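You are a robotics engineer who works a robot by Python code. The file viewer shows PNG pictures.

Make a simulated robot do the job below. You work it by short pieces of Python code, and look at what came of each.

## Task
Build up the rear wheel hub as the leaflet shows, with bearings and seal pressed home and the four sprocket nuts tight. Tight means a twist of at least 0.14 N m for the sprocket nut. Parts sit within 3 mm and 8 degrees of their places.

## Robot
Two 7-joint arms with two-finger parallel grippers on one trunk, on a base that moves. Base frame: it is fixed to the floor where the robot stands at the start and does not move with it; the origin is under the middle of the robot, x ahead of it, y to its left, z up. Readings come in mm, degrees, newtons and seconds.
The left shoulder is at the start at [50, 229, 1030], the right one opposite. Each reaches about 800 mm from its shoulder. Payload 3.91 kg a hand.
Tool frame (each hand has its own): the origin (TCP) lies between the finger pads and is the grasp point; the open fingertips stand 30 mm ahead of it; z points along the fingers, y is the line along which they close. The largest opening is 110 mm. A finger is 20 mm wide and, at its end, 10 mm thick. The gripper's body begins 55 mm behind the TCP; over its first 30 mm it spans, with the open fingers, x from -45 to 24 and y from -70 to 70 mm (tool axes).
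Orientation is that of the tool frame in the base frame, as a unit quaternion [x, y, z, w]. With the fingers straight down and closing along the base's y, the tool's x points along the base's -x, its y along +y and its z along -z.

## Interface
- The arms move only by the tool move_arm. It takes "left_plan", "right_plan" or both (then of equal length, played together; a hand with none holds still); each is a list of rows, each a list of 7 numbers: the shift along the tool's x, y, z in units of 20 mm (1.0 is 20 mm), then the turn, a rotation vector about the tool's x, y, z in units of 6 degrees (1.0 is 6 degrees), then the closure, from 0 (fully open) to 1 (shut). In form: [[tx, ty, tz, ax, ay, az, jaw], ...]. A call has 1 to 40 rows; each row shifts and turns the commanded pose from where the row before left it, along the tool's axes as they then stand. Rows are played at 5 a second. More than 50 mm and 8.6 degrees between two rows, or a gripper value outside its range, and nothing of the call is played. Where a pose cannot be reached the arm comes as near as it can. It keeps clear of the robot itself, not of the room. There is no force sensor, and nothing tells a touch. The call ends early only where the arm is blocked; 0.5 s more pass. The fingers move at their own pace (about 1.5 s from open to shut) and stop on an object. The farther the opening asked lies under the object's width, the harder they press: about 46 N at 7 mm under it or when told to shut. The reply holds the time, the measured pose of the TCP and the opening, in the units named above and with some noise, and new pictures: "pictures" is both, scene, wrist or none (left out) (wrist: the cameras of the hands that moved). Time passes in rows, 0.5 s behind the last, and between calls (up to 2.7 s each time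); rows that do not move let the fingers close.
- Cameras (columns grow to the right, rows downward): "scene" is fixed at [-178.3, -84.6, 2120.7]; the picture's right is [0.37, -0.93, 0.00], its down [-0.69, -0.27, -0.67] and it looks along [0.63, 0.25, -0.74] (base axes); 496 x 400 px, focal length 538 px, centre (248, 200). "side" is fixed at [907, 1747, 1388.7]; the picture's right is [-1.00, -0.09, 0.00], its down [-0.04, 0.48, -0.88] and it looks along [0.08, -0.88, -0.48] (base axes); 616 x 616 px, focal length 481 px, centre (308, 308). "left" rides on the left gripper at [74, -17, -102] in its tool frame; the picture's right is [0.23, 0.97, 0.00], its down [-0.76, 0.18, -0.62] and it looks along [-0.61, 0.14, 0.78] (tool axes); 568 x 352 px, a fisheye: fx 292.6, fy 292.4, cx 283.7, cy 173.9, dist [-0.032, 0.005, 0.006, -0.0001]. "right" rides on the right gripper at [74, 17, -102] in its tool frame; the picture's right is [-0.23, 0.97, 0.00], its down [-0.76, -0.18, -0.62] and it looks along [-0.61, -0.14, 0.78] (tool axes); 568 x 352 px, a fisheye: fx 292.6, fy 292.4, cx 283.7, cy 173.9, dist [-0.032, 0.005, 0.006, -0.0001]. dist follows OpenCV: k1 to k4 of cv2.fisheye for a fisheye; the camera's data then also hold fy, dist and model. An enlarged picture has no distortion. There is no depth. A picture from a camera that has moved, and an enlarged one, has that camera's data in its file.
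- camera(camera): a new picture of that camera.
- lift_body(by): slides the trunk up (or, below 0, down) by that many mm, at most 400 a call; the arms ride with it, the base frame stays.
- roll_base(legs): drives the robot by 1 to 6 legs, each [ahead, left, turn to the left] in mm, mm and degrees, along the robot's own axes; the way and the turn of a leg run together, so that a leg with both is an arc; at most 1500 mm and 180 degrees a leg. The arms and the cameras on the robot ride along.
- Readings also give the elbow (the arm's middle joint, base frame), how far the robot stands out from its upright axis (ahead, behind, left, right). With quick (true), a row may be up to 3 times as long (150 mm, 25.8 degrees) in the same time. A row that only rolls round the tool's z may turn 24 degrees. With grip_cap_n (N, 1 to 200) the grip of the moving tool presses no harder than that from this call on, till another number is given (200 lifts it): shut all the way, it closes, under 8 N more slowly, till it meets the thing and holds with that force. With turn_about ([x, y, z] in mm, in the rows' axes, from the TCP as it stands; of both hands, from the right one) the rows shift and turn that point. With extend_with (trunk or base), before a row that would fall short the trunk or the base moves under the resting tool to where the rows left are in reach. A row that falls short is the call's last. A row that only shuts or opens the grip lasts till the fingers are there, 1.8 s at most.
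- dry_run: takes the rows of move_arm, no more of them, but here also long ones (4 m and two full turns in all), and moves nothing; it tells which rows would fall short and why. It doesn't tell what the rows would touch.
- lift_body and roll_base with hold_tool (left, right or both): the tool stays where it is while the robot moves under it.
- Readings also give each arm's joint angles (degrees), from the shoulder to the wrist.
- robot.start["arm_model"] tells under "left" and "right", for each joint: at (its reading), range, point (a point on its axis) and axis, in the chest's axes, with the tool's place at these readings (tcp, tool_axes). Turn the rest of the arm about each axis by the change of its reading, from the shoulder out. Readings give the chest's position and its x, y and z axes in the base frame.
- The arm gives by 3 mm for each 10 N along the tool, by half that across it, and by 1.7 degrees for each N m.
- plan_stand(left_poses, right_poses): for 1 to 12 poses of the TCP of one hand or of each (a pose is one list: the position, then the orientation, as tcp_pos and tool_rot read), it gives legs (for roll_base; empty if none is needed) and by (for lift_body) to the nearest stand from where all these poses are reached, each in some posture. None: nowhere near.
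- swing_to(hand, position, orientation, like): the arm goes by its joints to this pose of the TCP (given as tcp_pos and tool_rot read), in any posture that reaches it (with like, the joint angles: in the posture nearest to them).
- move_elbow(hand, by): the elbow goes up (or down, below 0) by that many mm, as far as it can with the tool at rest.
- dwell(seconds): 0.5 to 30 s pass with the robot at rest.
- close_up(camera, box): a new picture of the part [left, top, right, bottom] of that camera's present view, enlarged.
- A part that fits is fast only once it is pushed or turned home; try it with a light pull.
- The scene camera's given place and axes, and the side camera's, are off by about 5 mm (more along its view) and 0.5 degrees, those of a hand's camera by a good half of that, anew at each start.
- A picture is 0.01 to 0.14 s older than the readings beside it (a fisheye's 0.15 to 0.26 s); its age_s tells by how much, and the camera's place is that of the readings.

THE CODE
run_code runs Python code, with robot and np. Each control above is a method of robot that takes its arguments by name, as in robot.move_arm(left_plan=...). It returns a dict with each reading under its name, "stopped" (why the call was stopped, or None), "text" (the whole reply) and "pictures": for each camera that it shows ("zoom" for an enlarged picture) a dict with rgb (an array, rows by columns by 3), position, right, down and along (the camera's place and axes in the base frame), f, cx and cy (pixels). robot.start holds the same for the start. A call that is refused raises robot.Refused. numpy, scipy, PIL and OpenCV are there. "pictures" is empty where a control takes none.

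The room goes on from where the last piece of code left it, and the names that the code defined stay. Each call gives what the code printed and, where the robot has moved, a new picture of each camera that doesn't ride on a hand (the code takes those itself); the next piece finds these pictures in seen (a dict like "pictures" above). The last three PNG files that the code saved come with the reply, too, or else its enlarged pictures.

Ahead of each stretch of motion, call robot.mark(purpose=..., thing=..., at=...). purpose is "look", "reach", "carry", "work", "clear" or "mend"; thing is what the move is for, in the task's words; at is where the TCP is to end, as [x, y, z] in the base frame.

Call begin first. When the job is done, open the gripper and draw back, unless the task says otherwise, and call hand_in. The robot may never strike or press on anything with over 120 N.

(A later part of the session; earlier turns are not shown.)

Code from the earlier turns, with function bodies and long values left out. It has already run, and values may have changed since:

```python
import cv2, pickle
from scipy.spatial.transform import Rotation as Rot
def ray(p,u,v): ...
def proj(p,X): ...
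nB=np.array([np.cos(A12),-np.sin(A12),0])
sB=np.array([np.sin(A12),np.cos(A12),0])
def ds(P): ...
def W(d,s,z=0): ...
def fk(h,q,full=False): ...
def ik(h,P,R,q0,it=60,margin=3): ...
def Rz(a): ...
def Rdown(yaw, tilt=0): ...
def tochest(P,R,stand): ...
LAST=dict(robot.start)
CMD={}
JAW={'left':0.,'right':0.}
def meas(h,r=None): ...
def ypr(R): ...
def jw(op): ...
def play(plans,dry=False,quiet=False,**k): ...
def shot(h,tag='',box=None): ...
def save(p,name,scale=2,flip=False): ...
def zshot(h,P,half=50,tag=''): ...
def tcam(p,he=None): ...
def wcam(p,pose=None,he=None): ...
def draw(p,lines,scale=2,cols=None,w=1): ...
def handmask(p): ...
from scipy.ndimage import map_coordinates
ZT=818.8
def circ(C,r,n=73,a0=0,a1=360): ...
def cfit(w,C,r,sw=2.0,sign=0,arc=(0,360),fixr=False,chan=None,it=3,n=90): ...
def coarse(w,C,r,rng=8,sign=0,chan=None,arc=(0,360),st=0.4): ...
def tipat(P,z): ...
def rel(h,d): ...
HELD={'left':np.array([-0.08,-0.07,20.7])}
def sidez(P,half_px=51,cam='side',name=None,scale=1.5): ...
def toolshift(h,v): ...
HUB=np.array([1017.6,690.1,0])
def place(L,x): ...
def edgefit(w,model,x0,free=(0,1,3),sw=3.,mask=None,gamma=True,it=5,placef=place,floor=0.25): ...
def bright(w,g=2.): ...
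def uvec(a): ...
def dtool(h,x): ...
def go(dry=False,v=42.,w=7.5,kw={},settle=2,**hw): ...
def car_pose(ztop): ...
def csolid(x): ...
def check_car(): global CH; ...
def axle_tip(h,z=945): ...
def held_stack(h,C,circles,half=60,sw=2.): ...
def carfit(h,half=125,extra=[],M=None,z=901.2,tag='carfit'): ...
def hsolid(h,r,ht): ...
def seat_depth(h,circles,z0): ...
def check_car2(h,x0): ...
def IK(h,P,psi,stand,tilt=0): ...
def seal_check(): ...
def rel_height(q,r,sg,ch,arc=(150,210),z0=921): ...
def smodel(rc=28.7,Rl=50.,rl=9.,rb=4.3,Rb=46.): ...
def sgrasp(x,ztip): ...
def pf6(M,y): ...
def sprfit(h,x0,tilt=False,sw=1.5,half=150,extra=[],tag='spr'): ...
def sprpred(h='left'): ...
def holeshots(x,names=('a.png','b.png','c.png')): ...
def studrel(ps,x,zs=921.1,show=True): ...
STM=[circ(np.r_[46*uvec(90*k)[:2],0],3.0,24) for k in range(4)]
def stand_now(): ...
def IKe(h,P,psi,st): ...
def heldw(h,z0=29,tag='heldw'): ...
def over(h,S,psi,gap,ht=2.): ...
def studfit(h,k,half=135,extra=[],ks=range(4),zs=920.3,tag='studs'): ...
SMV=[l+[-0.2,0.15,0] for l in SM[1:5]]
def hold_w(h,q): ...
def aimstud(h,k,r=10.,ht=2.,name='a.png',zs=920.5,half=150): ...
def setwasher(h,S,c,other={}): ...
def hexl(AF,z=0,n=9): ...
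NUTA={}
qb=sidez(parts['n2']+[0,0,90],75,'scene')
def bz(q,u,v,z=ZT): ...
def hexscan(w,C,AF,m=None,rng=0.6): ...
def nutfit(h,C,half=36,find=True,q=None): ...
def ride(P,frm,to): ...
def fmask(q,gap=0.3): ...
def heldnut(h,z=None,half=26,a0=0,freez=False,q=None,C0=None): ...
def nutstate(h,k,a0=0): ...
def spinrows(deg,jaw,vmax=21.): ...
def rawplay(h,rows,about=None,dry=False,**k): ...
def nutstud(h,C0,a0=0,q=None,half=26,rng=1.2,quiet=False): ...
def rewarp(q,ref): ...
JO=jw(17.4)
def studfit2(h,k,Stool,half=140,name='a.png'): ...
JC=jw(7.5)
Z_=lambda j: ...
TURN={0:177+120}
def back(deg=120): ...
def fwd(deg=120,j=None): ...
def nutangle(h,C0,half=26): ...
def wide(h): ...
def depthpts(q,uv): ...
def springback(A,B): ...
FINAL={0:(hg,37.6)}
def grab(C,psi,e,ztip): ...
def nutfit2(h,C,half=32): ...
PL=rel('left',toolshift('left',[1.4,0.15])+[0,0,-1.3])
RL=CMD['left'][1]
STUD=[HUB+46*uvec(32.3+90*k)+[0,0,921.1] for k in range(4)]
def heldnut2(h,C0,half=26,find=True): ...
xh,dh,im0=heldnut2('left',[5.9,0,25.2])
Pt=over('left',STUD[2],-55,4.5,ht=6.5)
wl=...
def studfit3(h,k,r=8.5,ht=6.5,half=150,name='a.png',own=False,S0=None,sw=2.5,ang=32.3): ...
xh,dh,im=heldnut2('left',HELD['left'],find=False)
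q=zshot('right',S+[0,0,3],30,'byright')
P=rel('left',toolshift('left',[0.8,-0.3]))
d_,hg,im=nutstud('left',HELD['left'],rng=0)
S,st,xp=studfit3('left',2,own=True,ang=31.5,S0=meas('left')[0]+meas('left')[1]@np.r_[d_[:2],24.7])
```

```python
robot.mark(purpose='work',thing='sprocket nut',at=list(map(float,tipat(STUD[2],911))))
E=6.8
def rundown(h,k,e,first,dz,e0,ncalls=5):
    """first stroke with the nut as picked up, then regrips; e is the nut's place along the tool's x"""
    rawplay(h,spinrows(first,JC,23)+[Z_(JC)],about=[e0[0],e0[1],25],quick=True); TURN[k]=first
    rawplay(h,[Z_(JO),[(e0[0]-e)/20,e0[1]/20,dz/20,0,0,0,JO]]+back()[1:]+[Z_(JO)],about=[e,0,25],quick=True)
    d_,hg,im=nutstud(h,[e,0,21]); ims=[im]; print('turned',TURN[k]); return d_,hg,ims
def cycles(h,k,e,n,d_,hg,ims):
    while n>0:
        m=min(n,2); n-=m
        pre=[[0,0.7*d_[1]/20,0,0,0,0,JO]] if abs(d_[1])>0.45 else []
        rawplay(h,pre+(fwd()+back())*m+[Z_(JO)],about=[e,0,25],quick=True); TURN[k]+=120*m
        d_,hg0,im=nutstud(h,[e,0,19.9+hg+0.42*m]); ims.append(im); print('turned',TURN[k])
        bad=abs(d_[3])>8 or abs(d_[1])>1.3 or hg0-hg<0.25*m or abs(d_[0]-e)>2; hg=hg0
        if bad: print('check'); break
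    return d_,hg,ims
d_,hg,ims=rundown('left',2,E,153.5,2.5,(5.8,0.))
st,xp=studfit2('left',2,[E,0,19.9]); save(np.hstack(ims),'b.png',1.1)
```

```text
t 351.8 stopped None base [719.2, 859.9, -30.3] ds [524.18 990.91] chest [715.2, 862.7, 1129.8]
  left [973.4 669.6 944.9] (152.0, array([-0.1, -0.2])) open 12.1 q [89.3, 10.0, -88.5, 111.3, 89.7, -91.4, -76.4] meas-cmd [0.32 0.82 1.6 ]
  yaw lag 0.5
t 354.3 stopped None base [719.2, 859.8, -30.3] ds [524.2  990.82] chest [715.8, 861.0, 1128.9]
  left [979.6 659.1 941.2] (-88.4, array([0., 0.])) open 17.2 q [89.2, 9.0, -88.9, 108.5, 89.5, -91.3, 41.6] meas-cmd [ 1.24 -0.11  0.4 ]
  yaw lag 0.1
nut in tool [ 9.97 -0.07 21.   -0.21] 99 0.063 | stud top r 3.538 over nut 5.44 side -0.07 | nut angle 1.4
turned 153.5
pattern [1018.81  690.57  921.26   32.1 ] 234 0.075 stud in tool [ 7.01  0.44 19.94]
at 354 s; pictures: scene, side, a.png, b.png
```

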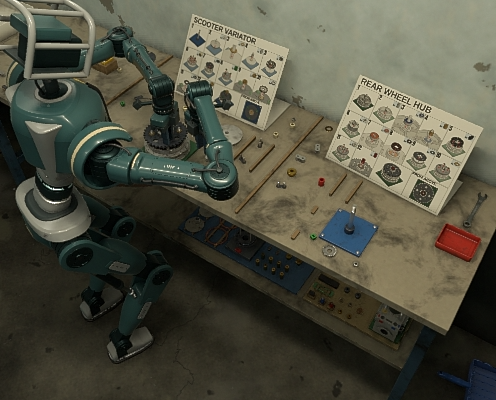

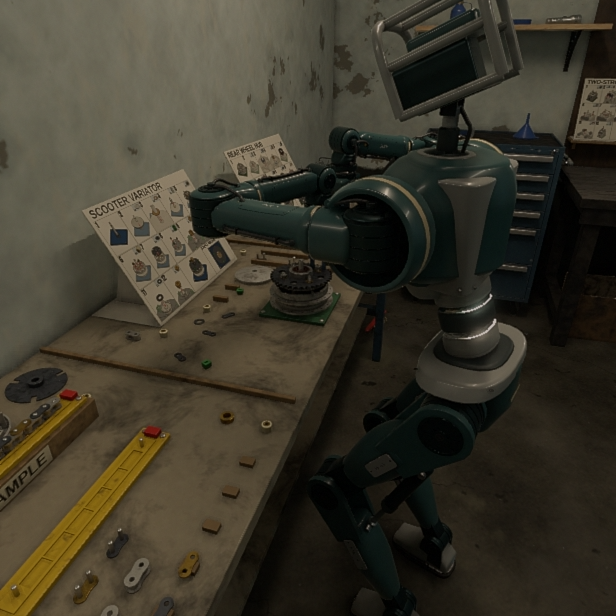

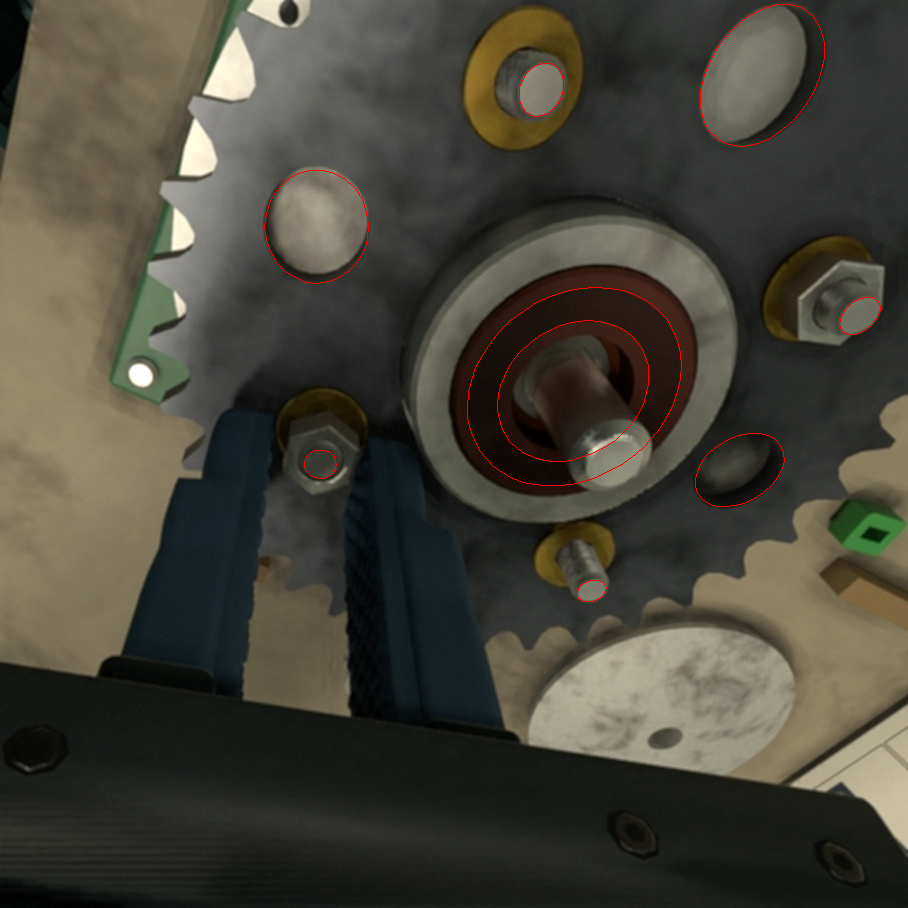

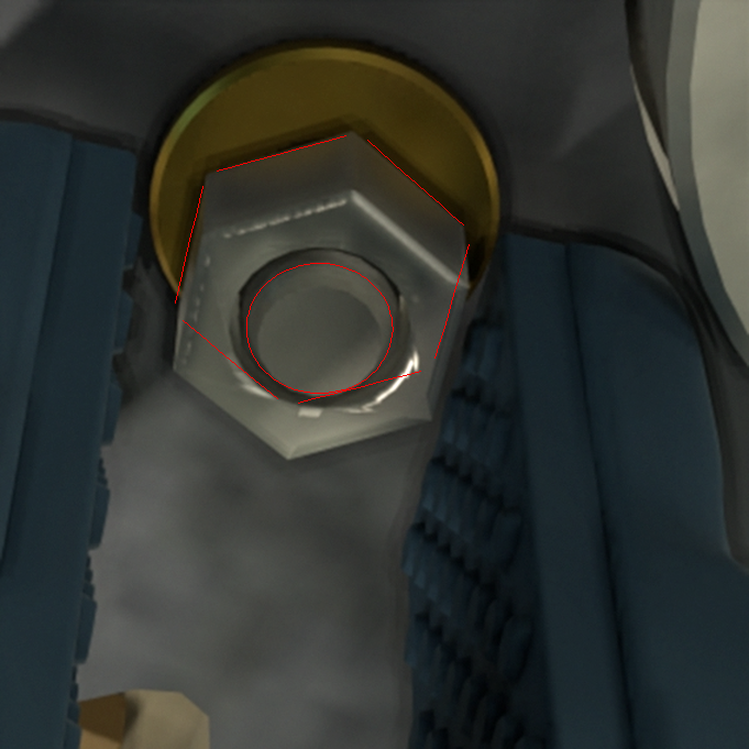

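```python
import io,contextlib
def nutz(h,k,e,z0=19.9,name=None):
    with contextlib.redirect_stdout(io.StringIO()): st,xp=studfit2(h,k,[e,0,z0],name=name)
    P,R=meas(h); S=P+R@st; psi=ypr(R)[0]; q=zshot(h,S-[0,0,4],26,'nutz'); w=wcam(q); m=fmask(q)
    g=cv2.GaussianBlur(np.log(w['rgb'].mean(2)+8).astype(np.float32),(0,0),1.5); gy,gx=np.gradient(g); best=(-1,)
    def model(a):
        top=hexl(13.0,n=12); bot=hexl(13.0,z=-6.5,n=12); cam=np.degrees(np.arctan2(*(w['position']-S)[1::-1]))
        return top+[bot[i] for i in range(6) if np.cos(np.radians(a+60+60*i-cam))>0.45]
    for dz in np.arange(-6.6,0.3,0.15):
        for a in psi+90+np.arange(-30,30,2.):
            Ls=np.array(place(model(a),np.r_[S+[0,0,dz],a])); uv=proj(w,Ls.reshape(-1,3)).reshape(-1,12,2); tt=uv[:,-1]-uv[:,0]; tt/=np.linalg.norm(tt,axis=1)[:,None]
            v=np.abs(map_coordinates(gx,[uv[...,1],uv[...,0]],order=1)*tt[:,1:]-map_coordinates(gy,[uv[...,1],uv[...,0]],order=1)*tt[:,:1])
            s=np.sqrt(v*(m[np.clip(uv[...,1],0,m.shape[0]-1).astype(int),np.clip(uv[...,0],0,m.shape[1]-1).astype(int)]==0)).sum()/len(Ls)
            if s>best[0]: best=(s,dz,a)
    M=model(best[2]); x,n,er=edgefit(w,M,np.r_[S+[0,0,best[1]],best[2]],free=(0,1,3),sw=0.35,mask=m,floor=0.1)
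    cs,rs,es=cfit(w,S,3.0,sw=0.35,fixr=True)
    o=w['position']; u=(o-cs)*[1,1,0]; dist=np.linalg.norm(u); u/=dist; hg=-best[1]+((x[:3]-cs)@u)/(dist/(o[2]-cs[2]))
    d=np.r_[st,(x[3]-psi-90+30)%60-30]; print('stud in tool, nut lag',d,'| nut under stud top',round(hg,2),'(scan',round(-best[1],2),') carrier',round(xp[3],2))
    return d,hg,draw(bright(w,1.4),place(M,x)+[circ(cs,3.0)],0.9)
def cycles(h,k,e,n,d_,hg,ims):
    while n>0:
        m=min(n,2); n-=m
        cx=0.7*(d_[0]-e) if abs(d_[0]-e)>0.7 else 0; cy=0.7*d_[1] if abs(d_[1])>0.45 else 0
        pre=[[cx/20,cy/20,0,0,0,0,JO]] if cx or cy else []
        rawplay(h,pre+(fwd()+back())*m+[Z_(JO)],about=[e,0,25],quick=True); TURN[k]+=120*m
        d_,hg0,im=nutz(h,k,e); ims.append(im); print('turned',TURN[k])
        bad=abs(d_[3])>8 or abs(d_[1])>1.3 or hg0-hg<0.15*m or abs(d_[0]-e)>2; hg=hg0
        if bad: print('check'); break
    return d_,hg,ims
def tiles(ims,name,cols=3):
    ims=list(ims)+[np.zeros_like(ims[0])]*(-len(ims)%cols); save(np.vstack([np.hstack(ims[i:i+cols]) for i in range(0,len(ims),cols)]),name,1)
d_,hg,im=nutz('left',2,E); ims=[im]
if abs(d_[3])<6 and 0.3<hg<2.2:
    d_,hg,ims=cycles('left',2,E,10,d_,hg,ims)
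tiles(ims,'b.png')
```

```text
stud in tool, nut lag [ 7.02  0.43 19.93  0.65] | nut under stud top 1.17 (scan 1.05 ) carrier 32.1
t 362.7 stopped None base [719.2, 859.8, -30.3] ds [524.2  990.82] chest [714.9, 861.5, 1131.8]
  left [979.2 659.2 941.6] (-88.4, array([ 0.1, -0.1])) open 17.0 q [88.5, 8.9, -88.7, 108.5, 88.8, -91.6, 41.5] meas-cmd [ 0.84 -0.01  0.8 ]
  yaw lag 0.1
stud in tool, nut lag [ 7.13  0.16 20.25 -0.34] | nut under stud top 2.1 (scan 1.95 ) carrier 31.64
turned 393.5
t 371.3 stopped None base [719.2, 859.8, -30.3] ds [524.2  990.82] chest [715.8, 861.3, 1128.7]
  left [978.5 660.2 941.8] (-88.4, array([ 0. , -0.2])) open 17.0 q [89.4, 9.2, -89.0, 108.8, 89.6, -91.0, 41.5] meas-cmd [0.14 0.99 1.  ]
  yaw lag 0.1
stud in tool, nut lag [ 6.35 -0.34 19.9   0.21] | nut under stud top 2.96 (scan 2.85 ) carrier 31.63
turned 633.5
t 379.7 stopped None base [719.2, 859.8, -30.3] ds [524.2  990.82] chest [715.8, 861.4, 1128.6]
  left [979.4 658.9 941.3] (-88.4, array([ 0.1, -0.1])) open 17.0 q [89.1, 9.1, -88.6, 108.7, 89.4, -91.4, 41.7] meas-cmd [ 1.04 -0.31  0.5 ]
  yaw lag 0.1
stud in tool, nut lag [ 7.23  0.06 20.15  0.01] | nut under stud top 3.95 (scan 3.6 ) carrier 31.48
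turned 873.5
t 388.3 stopped None base [719.2, 859.8, -30.3] ds [524.2  990.82] chest [715.3, 862.0, 1132.5]
  left [979.8 658.6 941.4] (-88.4, array([0.1, 0.1])) open 17.0 q [88.6, 9.0, -89.1, 108.4, 88.9, -91.2, 41.4] meas-cmd [ 1.44 -0.61  0.6 ]
  yaw lag 0.1
stud in tool, nut lag [ 7.1  -0.39 19.42  0.04] | nut under stud top 4.57 (scan 4.35 ) carrier 31.68
turned 1113.5
t 397.1 stopped None base [719.2, 859.9, -30.3] ds [524.18 990.91] chest [715.4, 862.1, 1132.4]
  left [979.  659.8 942. ] (-88.2, array([-0.2, -0.3])) open 17.0 q [88.2, 9.3, -88.6, 108.7, 88.6, -91.3, 41.7] meas-cmd [0.64 0.59 1.2 ]
  yaw lag 0.3
stud in tool, nut lag [ 6.71 -0.05 20.34 -0.19] | nut under stud top 5.3 (scan 4.8 ) carrier 31.96
turned 1353.5
at 397 s; pictures: scene, side, b.png
```

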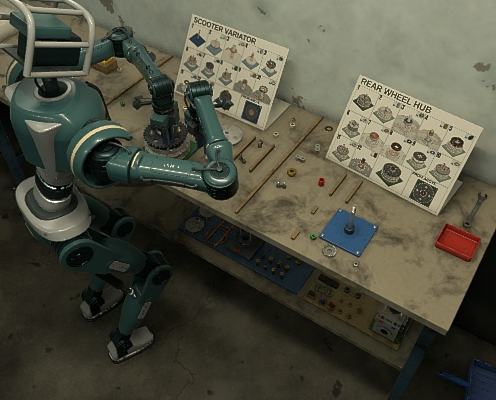

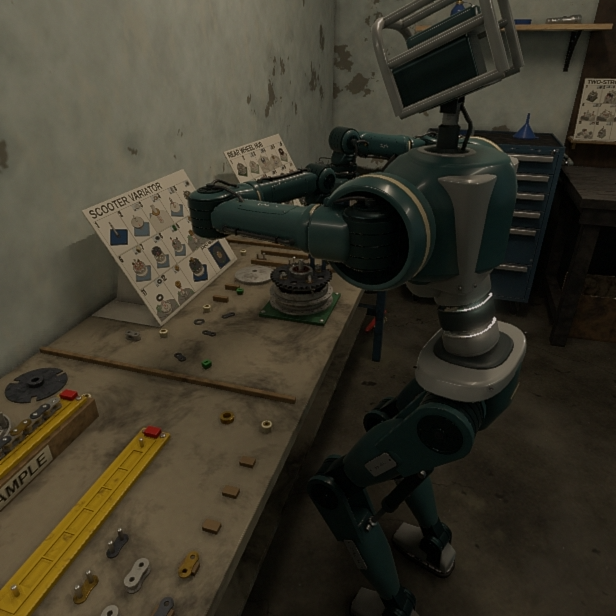

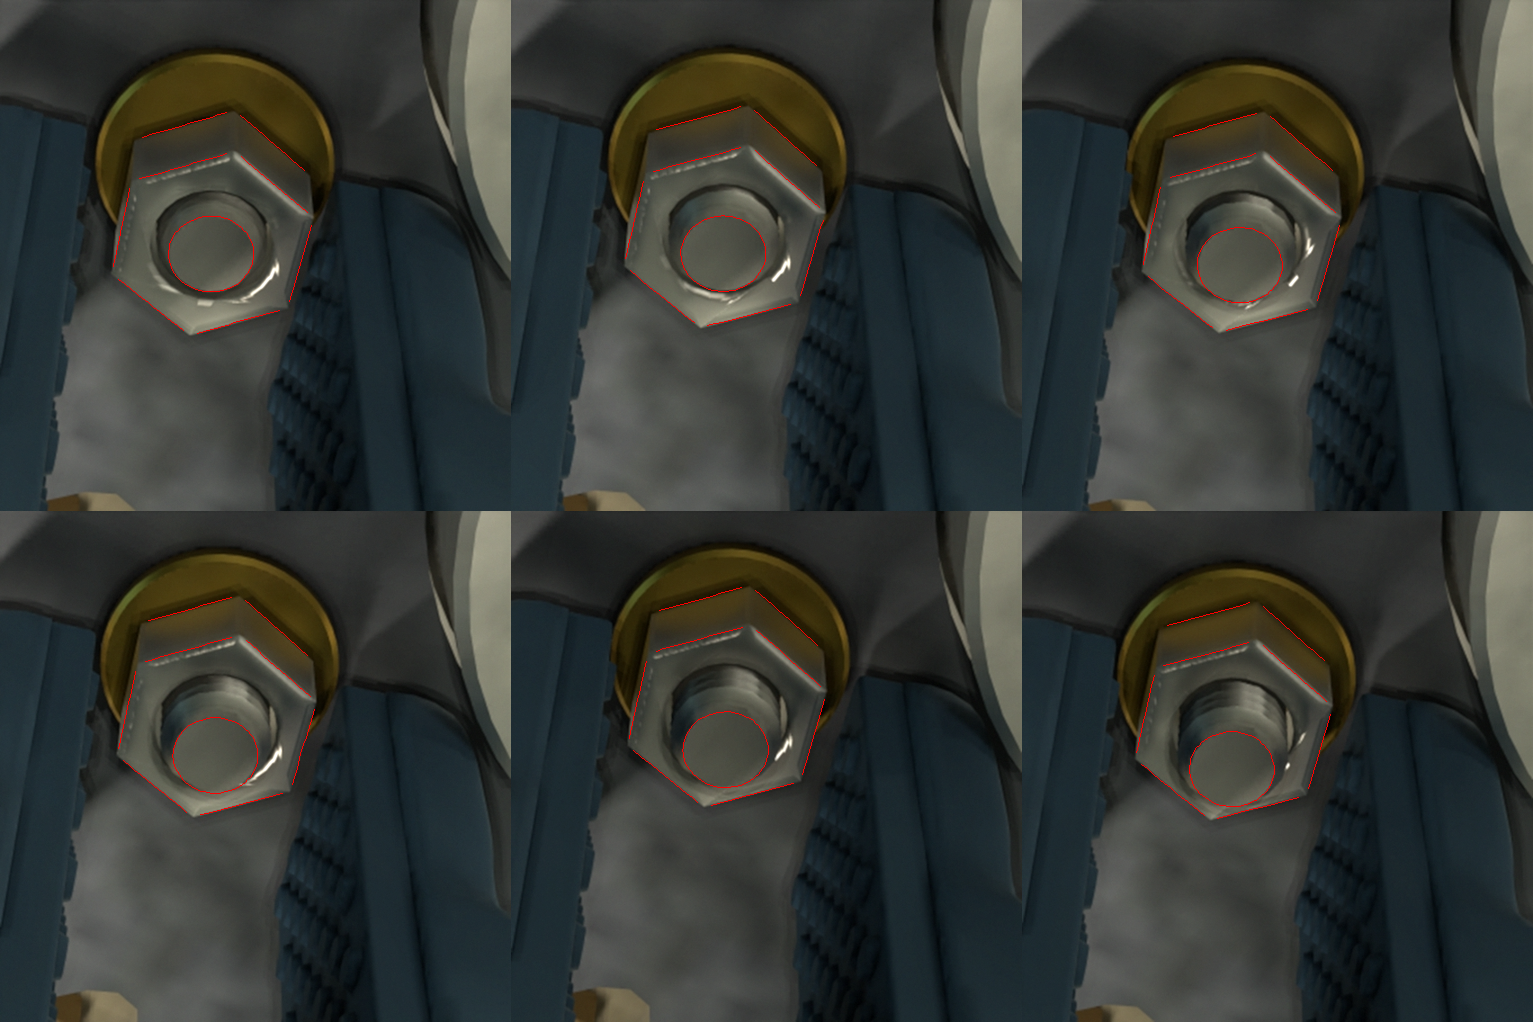

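```python
def laststroke(h,k,e,steps=(8,18,20,20,18,14,10,7,5,3)):
    rawplay(h,[Z_(1.0)]+[[0,0,0,0,0,a/6,1.0] for a in steps]+[Z_(1.0)]*2,about=[e,0,25],quick=True); TURN[k]+=sum(steps)
    d_,im=nutangle(h,[e,0,25.5]); print('turned',TURN[k]); return d_,im
d_,im=laststroke('left',2,E); save(im,'b.png',1.2)
```

```text
t 400.1 stopped None base [719.2, 859.9, -30.3] ds [524.18 990.91] chest [714.7, 861.9, 1127.7]
  left [971.2 670.4 940.5] (148.9, array([-0.4, -0.1])) open 12.9 q [89.4, 10.1, -88.9, 111.5, 90.0, -90.8, -79.3] meas-cmd [-1.18  0.84 -0.3 ]
  yaw lag 0.4
nut in tool [ 7.79  0.36 25.5  11.82] 66 0.059 nut angle 10.7 opening 12.9
turned 1476.5
at 400 s; pictures: scene, side, b.png
```

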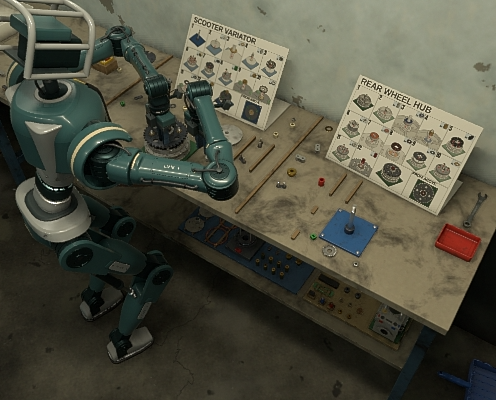

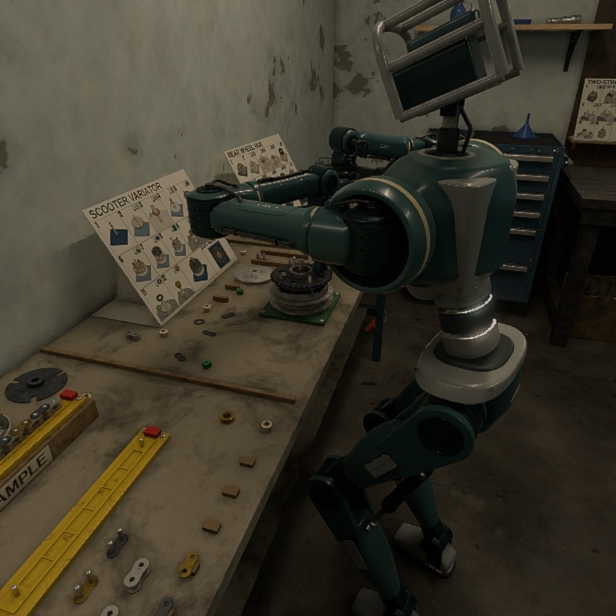

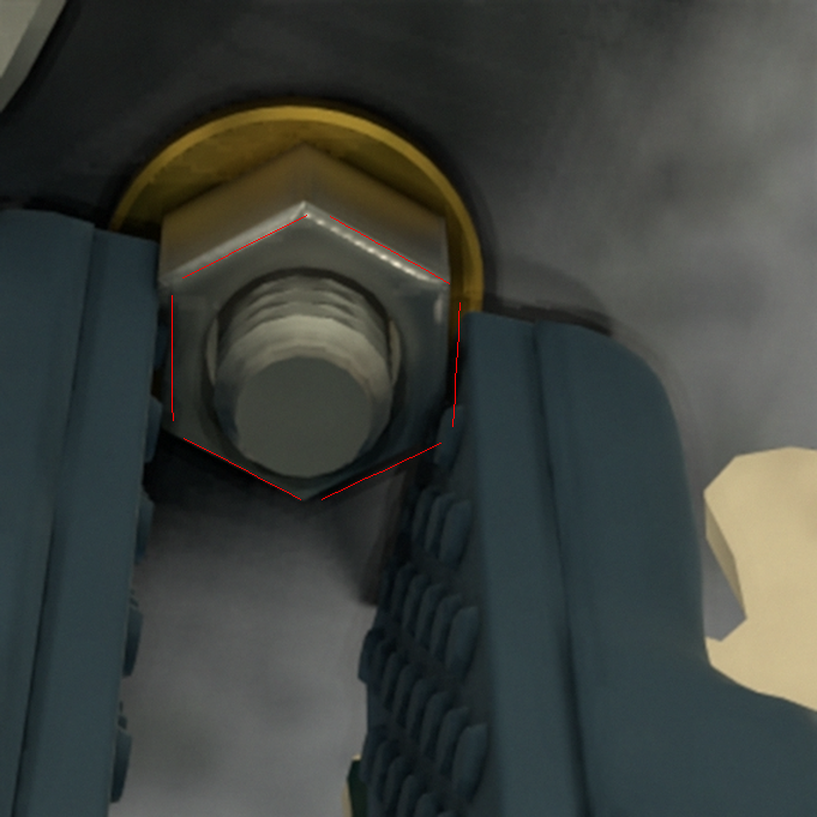

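```python
def release(h,k,e):
    A=wide(h); qa=LAST[h+'_joint angles']; ya=ypr(meas(h)[1])[0]
    rawplay(h,[Z_(jw(17.0)),Z_(jw(17.0))]); B=wide(h); print('yaw change by readings',round(ya-ypr(meas(h)[1])[0],2),qa[6],LAST[h+'_joint angles'][6])
    sb,vis=springback(A,B); save(vis,'a.png',1.); print('twist about',round(sb[5]/1.7,2),'N m')
    d_,hg,im=nutz(h,k,e); save(im,'b.png',1.4); FINAL[k]=(hg,d_[3],sb[5]/1.7)
release('left',2,E)
```

```text
t 401.1 stopped None base [719.2, 859.8, -30.3] ds [524.2  990.82] chest [715.0, 861.8, 1127.7]
  left [973.5 670.1 942.1] (148.3, array([ 0., -0.])) open 16.8 q [89.6, 10.0, -89.0, 111.3, 89.9, -91.0, -79.9] meas-cmd [1.12 0.54 1.3 ]
  yaw lag -0.2
yaw change by readings 0.6 -79.3 -79.9
spring-back in tool axes (mm, deg) [ 1.25 -0.12 -0.    0.33  0.24  0.85] +- [0.05 0.06 0.06 0.03 0.04 0.02] n [33, 47] res 0.263
twist about 0.5 N m
stud in tool, nut lag [ 6.52 -0.19 19.83 13.46] | nut under stud top 5.61 (scan 5.55 ) carrier 31.55
at 401 s; pictures: scene, side, a.png, b.png
```

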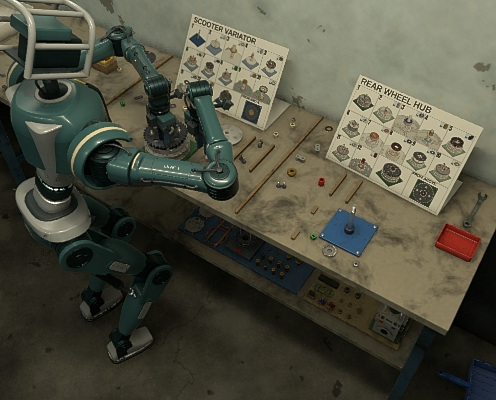

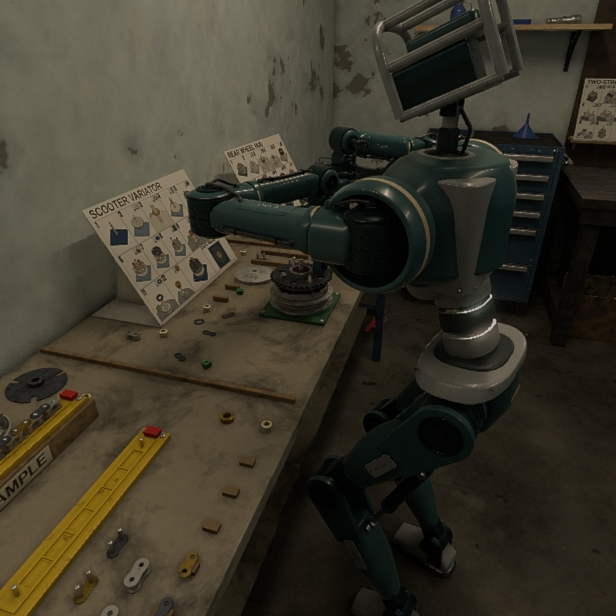

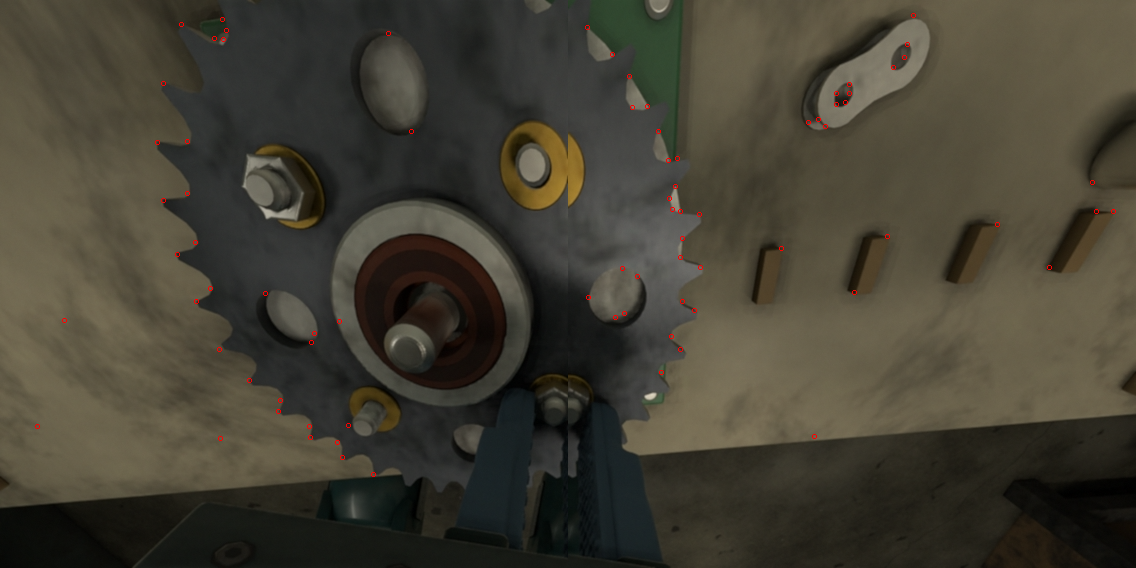

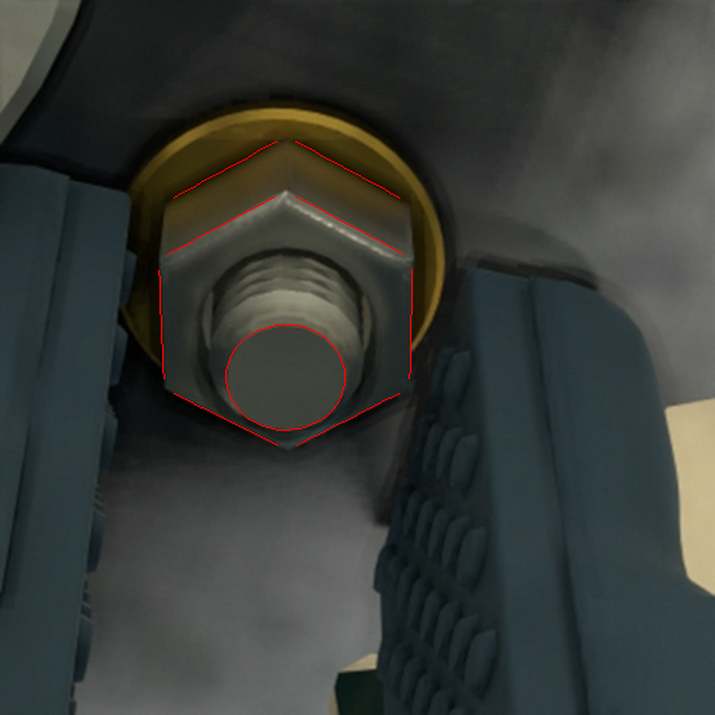

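```python
o,dv=ray(qb,457/2,67/2); t=(666.5-o[:2]@sB[:2])/(dv[:2]@sB[:2]); X=o+t*dv; print('top corner',ds(X),X[2])
print('roller',bz(qb,474,564,ZT+14),bz(qb,474,564,ZT+12),'roller2',bz(qb,366,626,ZT+14))
n2=np.r_[NUTA['n2'][:2],825.3]; print('n2',ds(n2))
from itertools import product
def boxpts(x,y,z,n=6): return np.array(list(product(np.linspace(*x,n),np.linspace(*y,2*n),np.linspace(*z,n))))
def cyl(r,z0,z1): return np.vstack([circ([0,0,z],r,24) for z in np.linspace(z0,z1,8)])
def handpts(h):
    sy=-17 if h=='left' else 17
    return {'body':boxpts((-45,24),(-70,70),(-55,-105)),'cam':boxpts((40,100),(sy-25,sy+25),(-85,-140),4),'wrist':cyl(48,-100,-240),'fing':np.vstack([boxpts((-12,12),(s*9,s*30),(0,-55),3) for s in(1,-1)])}
def clear(Pw):
    d=Pw[:,:2]@nB[:2]; s=Pw[:,:2]@sB[:2]; z=Pw[:,2]
    a=np.array([1131.,ZT]); b=np.array([ds(X)[0],X[2]]); u=b-a; tt=np.clip(((np.c_[d,z]-a)@u)/(u@u),0,1); dp=np.linalg.norm(np.c_[d,z]-a-tt[:,None]*u,axis=1)-3
    return min(np.hypot(np.maximum(dp,0),np.maximum(664-s,0)).min(),999), (1325-d).min()
res=[]
for h in('left',):
    HP=handpts(h)
    for ax in(37,97,157):
        for psi in(ax-90,ax+90):
            for tilt in(-25,-20,-15,-10,0,10,15,20,25):
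                for e in(-6,0,6):
                    R=Rdown(psi,tilt); P=n2-[0,0,3]-R@np.array([e,0,28.])
                    c={k:clear(P+v@R.T) for k,v in HP.items()}; res.append((round(min(min(v) for v in c.values()),1),psi,tilt,e,{k:np.round(v).astype(int).tolist() for k,v in c.items()}))
for ps_ in sorted(set(r[1] for r in res)):
    for r in sorted([r for r in res if r[1]==ps_],key=lambda r:-r[0])[:3]: print(r)
    print('   upright',[r for r in res if r[1]==ps_ and r[2]==0])
```

```text
top corner [1281.57  666.5 ] 1082.2288509816115
roller [1207.1  593.4  832.8] [1209.3  594.5  830.8] roller2 [1129.5  615.7  832.8]
n2 [1244.31  607.45]
(np.float64(4.6), -53, 0, -6, {'body': [29, 5], 'cam': [7, 110], 'wrist': [5, 37], 'fing': [59, 56]})
(np.float64(0.8), -53, 0, 0, {'body': [34, 1], 'cam': [4, 106], 'wrist': [9, 33], 'fing': [65, 52]})
(np.float64(0.0), -53, 10, -6, {'body': [11, 17], 'cam': [1, 124], 'wrist': [0, 54], 'fing': [48, 60]})
   upright [(np.float64(4.6), -53, 0, -6, {'body': [29, 5], 'cam': [7, 110], 'wrist': [5, 37], 'fing': [59, 56]}), (np.float64(0.8), -53, 0, 0, {'body': [34, 1], 'cam': [4, 106], 'wrist': [9, 33], 'fing': [65, 52]}), (np.float64(-3.7), -53, 0, 6, {'body': [40, -4], 'cam': [2, 101], 'wrist': [13, 28], 'fing': [70, 47]})]
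(np.float64(0.0), 7, 0, -6, {'body': [0, 21], 'cam': [64, 110], 'wrist': [11, 39], 'fing': [45, 65]})
(np.float64(0.0), 7, 0, 0, {'body': [0, 15], 'cam': [62, 105], 'wrist': [9, 33], 'fing': [47, 60]})
(np.float64(0.0), 7, 0, 6, {'body': [0, 10], 'cam': [60, 99], 'wrist': [7, 27], 'fing': [49, 54]})
   upright [(np.float64(0.0), 7, 0, -6, {'body': [0, 21], 'cam': [64, 110], 'wrist': [11, 39], 'fing': [45, 65]}), (np.float64(0.0), 7, 0, 0, {'body': [0, 15], 'cam': [62, 105], 'wrist': [9, 33], 'fing': [47, 60]}), (np.float64(0.0), 7, 0, 6, {'body': [0, 10], 'cam': [60, 99], 'wrist': [7, 27], 'fing': [49, 54]})]
(np.float64(11.9), 67, 25, -6, {'body': [43, 12], 'cam': [146, 56], 'wrist': [73, 44], 'fing': [78, 52]})
(np.float64(10.9), 67, 25, 0, {'body': [38, 11], 'cam': [141, 55], 'wrist': [67, 43], 'fing': [74, 51]})
(np.float64(10.4), 67, 20, -6, {'body': [35, 10], 'cam': [138, 55], 'wrist': [62, 42], 'fing': [75, 52]})
   upright [(np.float64(4.5), 67, 0, -6, {'body': [5, 5], 'cam': [100, 48], 'wrist': [15, 34], 'fing': [53, 50]}), (np.float64(0.0), 67, 0, 0, {'body': [0, 3], 'cam': [94, 47], 'wrist': [9, 33], 'fing': [49, 49]}), (np.float64(0.0), 67, 0, 6, {'body': [0, 2], 'cam': [88, 46], 'wrist': [3, 32], 'fing': [45, 48]})]
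(np.float64(0.0), 127, -25, -6, {'body': [0, 41], 'cam': [14, 17], 'wrist': [0, 72], 'fing': [43, 58]})
(np.float64(0.0), 127, -25, 0, {'body': [0, 45], 'cam': [10, 21], 'wrist': [0, 76], 'fing': [39, 62]})
(np.float64(0.0), 127, -25, 6, {'body': [0, 49], 'cam': [6, 25], 'wrist': [0, 80], 'fing': [35, 66]})
   upright [(np.float64(-26.9), 127, 0, -6, {'body': [21, 12], 'cam': [85, -27], 'wrist': [13, 28], 'fing': [70, 47]}), (np.float64(-22.4), 127, 0, 0, {'body': [16, 17], 'cam': [79, -22], 'wrist': [9, 33], 'fing': [65, 52]}), (np.float64(-17.8), 127, 0, 6, {'body': [10, 21], 'cam': [74, -18], 'wrist': [5, 37], 'fing': [59, 56]})]
(np.float64(0.9), 187, -25, 6, {'body': [1, 76], 'cam': [12, 43], 'wrist': [30, 93], 'fing': [44, 77]})
(np.float64(0.2), 187, -20, 6, {'body': [0, 69], 'cam': [13, 31], 'wrist': [26, 82], 'fing': [44, 75]})
(np.float64(0.0), 187, -25, -6, {'body': [0, 65], 'cam': [10, 32], 'wrist': [26, 83], 'fing': [44, 67]})
   upright [(np.float64(-22.1), 187, 0, -6, {'body': [0, 30], 'cam': [36, -22], 'wrist': [7, 27], 'fing': [49, 54]}), (np.float64(-16.5), 187, 0, 0, {'body': [0, 35], 'cam': [31, -16], 'wrist': [9, 33], 'fing': [47, 60]}), (np.float64(-10.8), 187, 0, 6, {'body': [0, 41], 'cam': [27, -11], 'wrist': [11, 38], 'fing': [45, 65]})]
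(np.float64(11.8), 247, -25, 6, {'body': [62, 16], 'cam': [12, 66], 'wrist': [73, 44], 'fing': [78, 52]})
(np.float64(6.5), 247, -25, 0, {'body': [56, 15], 'cam': [7, 65], 'wrist': [67, 43], 'fing': [74, 51]})
(np.float64(1.7), 247, -25, -6, {'body': [51, 13], 'cam': [2, 64], 'wrist': [62, 42], 'fing': [69, 50]})
   upright [(np.float64(0.0), 247, 0, -6, {'body': [14, 6], 'cam': [0, 53], 'wrist': [3, 32], 'fing': [45, 48]}), (np.float64(0.0), 247, 0, 0, {'body': [20, 7], 'cam': [0, 54], 'wrist': [9, 33], 'fing': [49, 49]}), (np.float64(0.0), 247, 0, 6, {'body': [26, 9], 'cam': [0, 55], 'wrist': [15, 34], 'fing': [53, 50]})]
at 401 s; pictures: none, as the robot has not moved
```

```python
def Rlean(psi,tilt,side=0): return Rdown(psi,tilt)@Rot.from_euler('x',side,degrees=True).as_matrix()
HP=handpts('left')
for tilt in(15,18,20,22,25):
  for side in(-4,0,4):
    R=Rlean(67,tilt,side); P=n2-[0,0,3]-R@np.array([5.,0,29.5]); c={k:np.round(clear(P+v@R.T)).astype(int).tolist() for k,v in HP.items()}
    low=(P+np.array(list(product((-10,10),(-19,-9,9,19),(31.1,))))@R.T)[:,2].min()-ZT
    print(tilt,side,c,round(low,1))
n4=np.r_[NUTA['n4'][:2],825.3]
def IKR(h,P,R,stand,j7s=(0,100,-100)):
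    q0=np.array(LAST[h+'_joint angles']); p,r=tochest(np.array(P,float),R,stand); out=[]
    for j7 in j7s:
        q0[6]=j7; q,e=ik(h,p,r,q0,it=150); out.append((round(e,1)>0.3,np.abs(q[:6]-q0[:6]).sum(),np.round(q),round(e,1)))
    o=sorted(out,key=lambda t:t[:2])[0]; _,_,pts,_=fk(h,o[2],True); el=W(*stand[:3])+Rz(stand[3])@pts[3]; return o[2],o[3],np.round(np.r_[ds(el),el[2]])
R=Rlean(67,20,0); P=n2-[0,0,3]-R@np.array([5.,0,29.5])
for st_ in((525,457,1129,-52),(525,400,1129,-52),(520,400,1129,-40),(515,360,1129,-35),(525,440,1129,-45)):
    print(st_,'\n L',IKR('left',P,R,st_),'\n R',IKR('right',tipat(n4,ZT),Rdown(-27),st_))
q=shot('left'); t=tcam(q); L=[np.linspace([24,-70,-55],[24,70,-55],30),np.linspace([24,-70,-55],[-45,-70,-55],10),np.linspace([24,70,-55],[-45,70,-55],10)]+[np.array([[24,y,-55.]]) for y in(-60,-50,50,60)]
save(draw(bright(t,2.0),L,2),'a.png',1)
```

```text
15 -4 {'body': [20, 0], 'cam': [123, 43], 'wrist': [45, 27], 'fing': [64, 46]} -0.6
15 0 {'body': [17, 7], 'cam': [120, 52], 'wrist': [41, 39], 'fing': [61, 50]} 0.7
15 4 {'body': [16, 13], 'cam': [117, 60], 'wrist': [37, 48], 'fing': [58, 52]} -0.6
18 -4 {'body': [25, 1], 'cam': [128, 44], 'wrist': [51, 29], 'fing': [67, 47]} -0.8
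18 0 {'body': [23, 8], 'cam': [125, 53], 'wrist': [47, 40], 'fing': [65, 50]} 0.4
18 4 {'body': [21, 14], 'cam': [122, 61], 'wrist': [44, 49], 'fing': [62, 52]} -0.8
20 -4 {'body': [28, 2], 'cam': [132, 45], 'wrist': [56, 31], 'fing': [69, 48]} -1.0
20 0 {'body': [26, 9], 'cam': [129, 53], 'wrist': [52, 41], 'fing': [66, 50]} 0.3
20 4 {'body': [24, 15], 'cam': [126, 61], 'wrist': [49, 50], 'fing': [64, 52]} -1.0
22 -4 {'body': [32, 3], 'cam': [135, 46], 'wrist': [60, 32], 'fing': [70, 48]} -1.1
22 0 {'body': [29, 9], 'cam': [132, 54], 'wrist': [56, 41], 'fing': [68, 50]} 0.1
22 4 {'body': [27, 15], 'cam': [129, 62], 'wrist': [54, 51], 'fing': [65, 53]} -1.1
25 -4 {'body': [37, 4], 'cam': [140, 47], 'wrist': [67, 34], 'fing': [72, 49]} -1.3
25 0 {'body': [34, 10], 'cam': [137, 55], 'wrist': [63, 43], 'fing': [70, 51]} -0.1
25 4 {'body': [32, 16], 'cam': [134, 63], 'wrist': [61, 52], 'fing': [68, 53]} -1.3
(525, 457, 1129, -52) 
 L (array([  84.,   65., -100.,   66.,   77.,  -85.,  123.]), np.float64(0.0), array([ 999.,  714., 1110.])) 
 R (array([  75.,   32.,  -89.,  107., -104.,   87., -130.]), np.float64(0.2), array([ 524.,  -33., 1059.]))
(525, 400, 1129, -52) 
 L (array([  84.,   71., -101.,   67.,   77.,  -83.,  118.]), np.float64(0.0), array([ 985.,  687., 1113.])) 
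 R (array([  75.,   26.,  -91.,  110., -105.,   88., -120.]), np.float64(0.0), array([ 553.,  -76., 1054.]))
(520, 400, 1129, -40) 
 L (array([ 83.,  48., -99.,  50.,  76., -84., 112.]), np.float64(0.0), array([ 968.,  667., 1099.])) 
 R (array([  73.,   40.,  -90.,  120., -106.,   88., -113.]), np.float64(0.1), array([ 582., -100., 1056.]))
(515, 360, 1129, -35) 
 L (array([ 82.,  40., -98.,  39.,  76., -82., 104.]), np.float64(0.0), array([ 950.,  624., 1091.])) 
 R (array([  73.,   39.,  -91.,  124., -107.,   88., -103.]), np.float64(0.1), array([ 625., -130., 1055.]))
(525, 440, 1129, -45) 
 L (array([ 84.,  54., -99.,  58.,  77., -85., 119.]), np.float64(0.0), array([ 987.,  698., 1105.])) 
 R (array([  74.,   40.,  -89.,  115., -105.,   87., -123.]), np.float64(0.1), array([ 544.,  -65., 1060.]))
at 401 s; pictures: a.png
```

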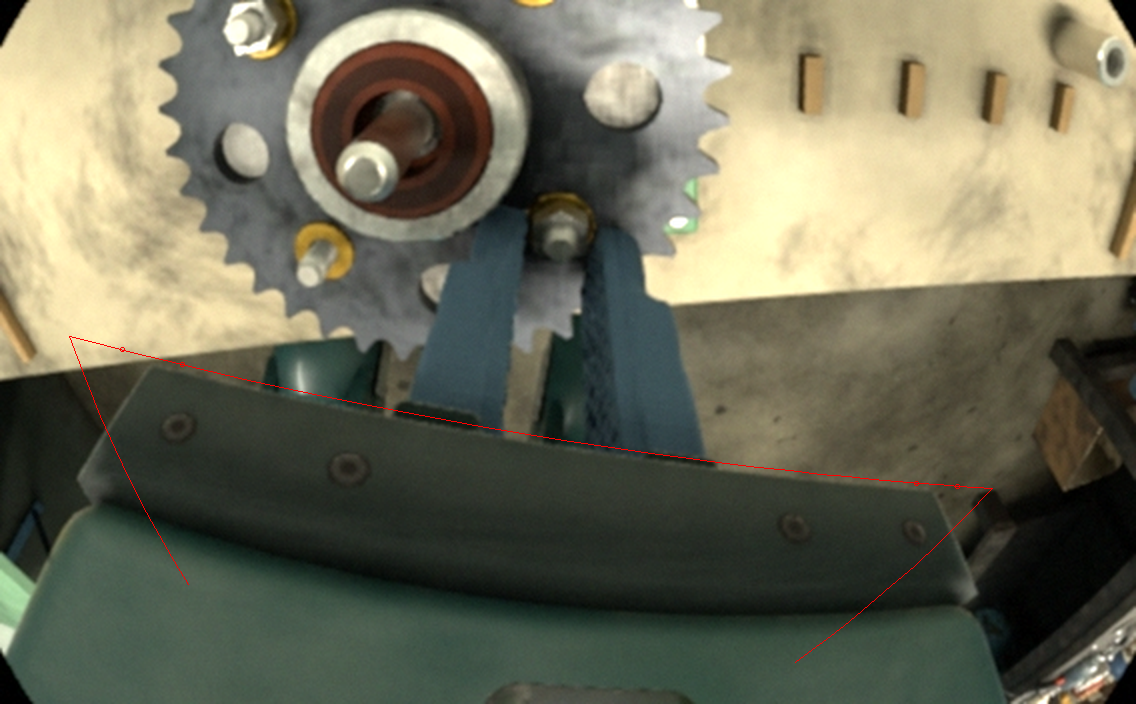

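```python
P,R=meas('right'); st_=stand_now()
_,_,pts,axs=fk('right',np.array(LAST['right_joint angles']),True); Cc=Rz(st_[3]); ptsw=W(*st_[:3])+pts@Cc.T; axw=axs@Cc.T
print(P,ptsw[5],axw[5],ptsw[3])
def ring(C,ax,r): 
    a=np.cross(ax,[0.3,0.2,1]); a/=np.linalg.norm(a); b=np.cross(ax,a); t=np.linspace(0,2*np.pi,40); return C+r*(np.outer(np.cos(t),a)+np.outer(np.sin(t),b))
def boxl(x,y,z):
    V=np.array(list(product(x,y,z)),float); return [P+V[[i,j]]@R.T for i in range(8) for j in range(i+1,8) if (V[i]!=V[j]).sum()==1]
L=boxl((-45,24),(-55,55),(-55,-100))+[ring(ptsw[5]+s*axw[5],axw[5],35) for s in(-45,45)]+[circ(P+[0,0,135],35)]
qs=sidez(P+[0,0,110],42,'scene'); save(np.hstack([draw(bright(qs,1.6),L,1.7),draw(bright(qs,1.6),[],1.7)]),'a.png',1)
qs=sidez(P+[0,0,150],36,'side'); save(draw(bright(qs,2.6),L,1.4),'b.png',1)
```

```text
[927.6 501.7 998.5] [ 928.53  502.31 1188.9 ] [-0.63  0.77  0.  ] [ 688.5   331.65 1128.5 ]
at 401 s; pictures: a.png, b.png
```

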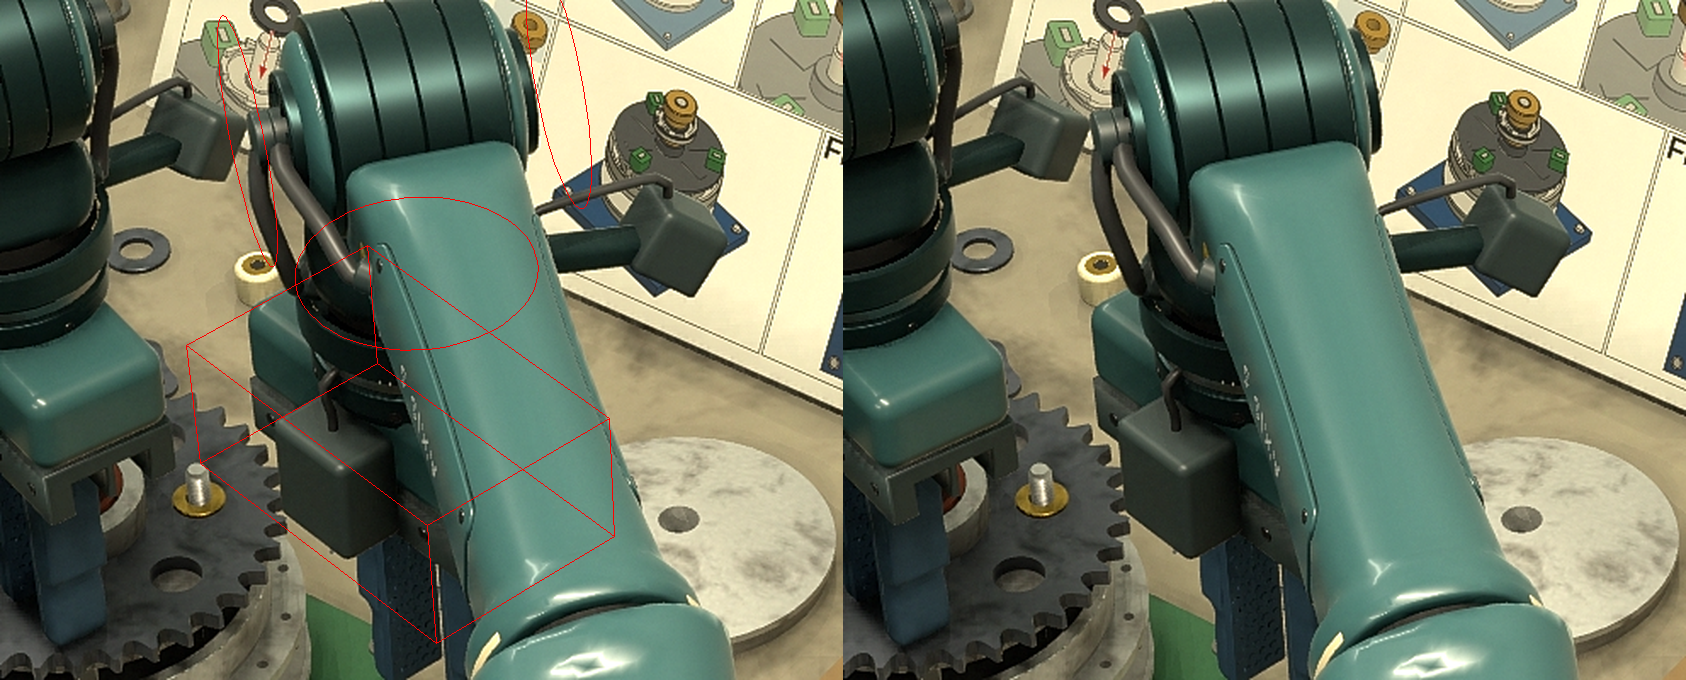

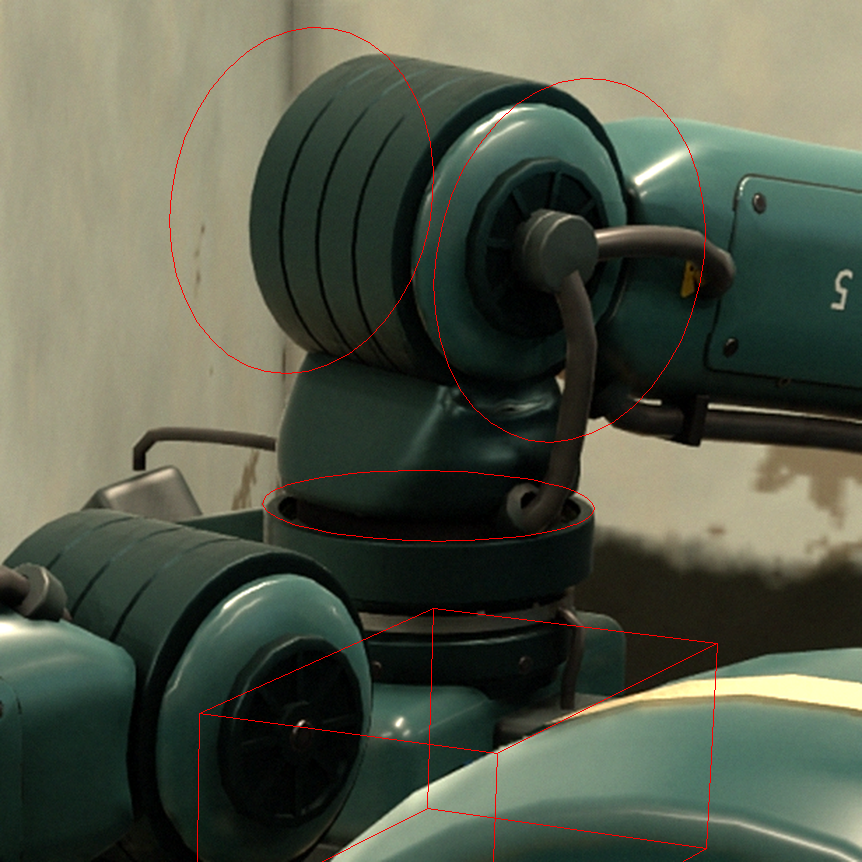

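```python
PL2=grab(n2,67,-6.5,ZT+1.2); PR4=grab(n4,-27,6.5,ZT+1.2)
for st_ in((525,457,1129,-52),(525,470,1129,-40),(525,490,1129,-42),(525,500,1129,-45)):
    print(st_,'\n L',IKR('left',PL2,Rdown(67),st_),'\n R',IKR('right',PR4,Rdown(-27),st_))
qs=sidez(n4,8,'scene'); 
x0=hexscan(qs,n4,12.9); x_,n_,e_=edgefit(qs,hexl(12.9,n=14),x0,free=(0,1,3),sw=0.5,floor=0.15); print(x_,n_,e_); im1=draw(bright(qs,1.3),place(hexl(12.9),x_),1.4); NUTA['n4']=x_
qs=sidez(n2,8,'scene'); 
x0=hexscan(qs,n2,12.9); x_,n_,e_=edgefit(qs,hexl(12.9,n=14),x0,free=(0,1,3),sw=0.5,floor=0.15); print(x_,n_,e_); im2=draw(bright(qs,1.3),place(hexl(12.9),x_),1.4); NUTA['n2']=x_
save(np.hstack([im1,im2]),'a.png',1)
```

```text
(525, 457, 1129, -52) 
 L (array([ 80.,  71., -94.,  63.,  93., -77., 112.]), np.float64(0.0), array([ 985.,  744., 1107.])) 
 R (array([  75.,   31.,  -89.,  106., -104.,   87., -130.]), np.float64(0.2), array([ 529.,  -31., 1058.]))
(525, 470, 1129, -40) 
 L (array([ 81.,  46., -91.,  47.,  90., -80., 108.]), np.float64(0.0), array([ 975.,  727., 1093.])) 
 R (array([  73.,   49.,  -87.,  116., -104.,   86., -126.]), np.float64(0.1), array([ 543.,  -49., 1066.]))
(525, 490, 1129, -42) 
 L (array([ 81.,  48., -91.,  49.,  90., -80., 111.]), np.float64(0.0), array([ 981.,  742., 1094.])) 
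 R (array([  73.,   49.,  -87.,  112., -104.,   86., -131.]), np.float64(0.2), array([ 525.,  -29., 1066.]))
(525, 500, 1129, -45) 
 L (array([ 80.,  52., -91.,  54.,  90., -80., 113.]), np.float64(0.0), array([ 988.,  749., 1093.])) 
 R (array([  74.,   45.,  -87.,  109., -103.,   86., -134.]), np.float64(0.0), array([ 519.,  -14., 1066.]))
[788.99 -41.15 825.3   13.76] 72 0.106
[1344.24  334.98  825.3    37.42] 65 0.087
at 401 s; pictures: a.png
```

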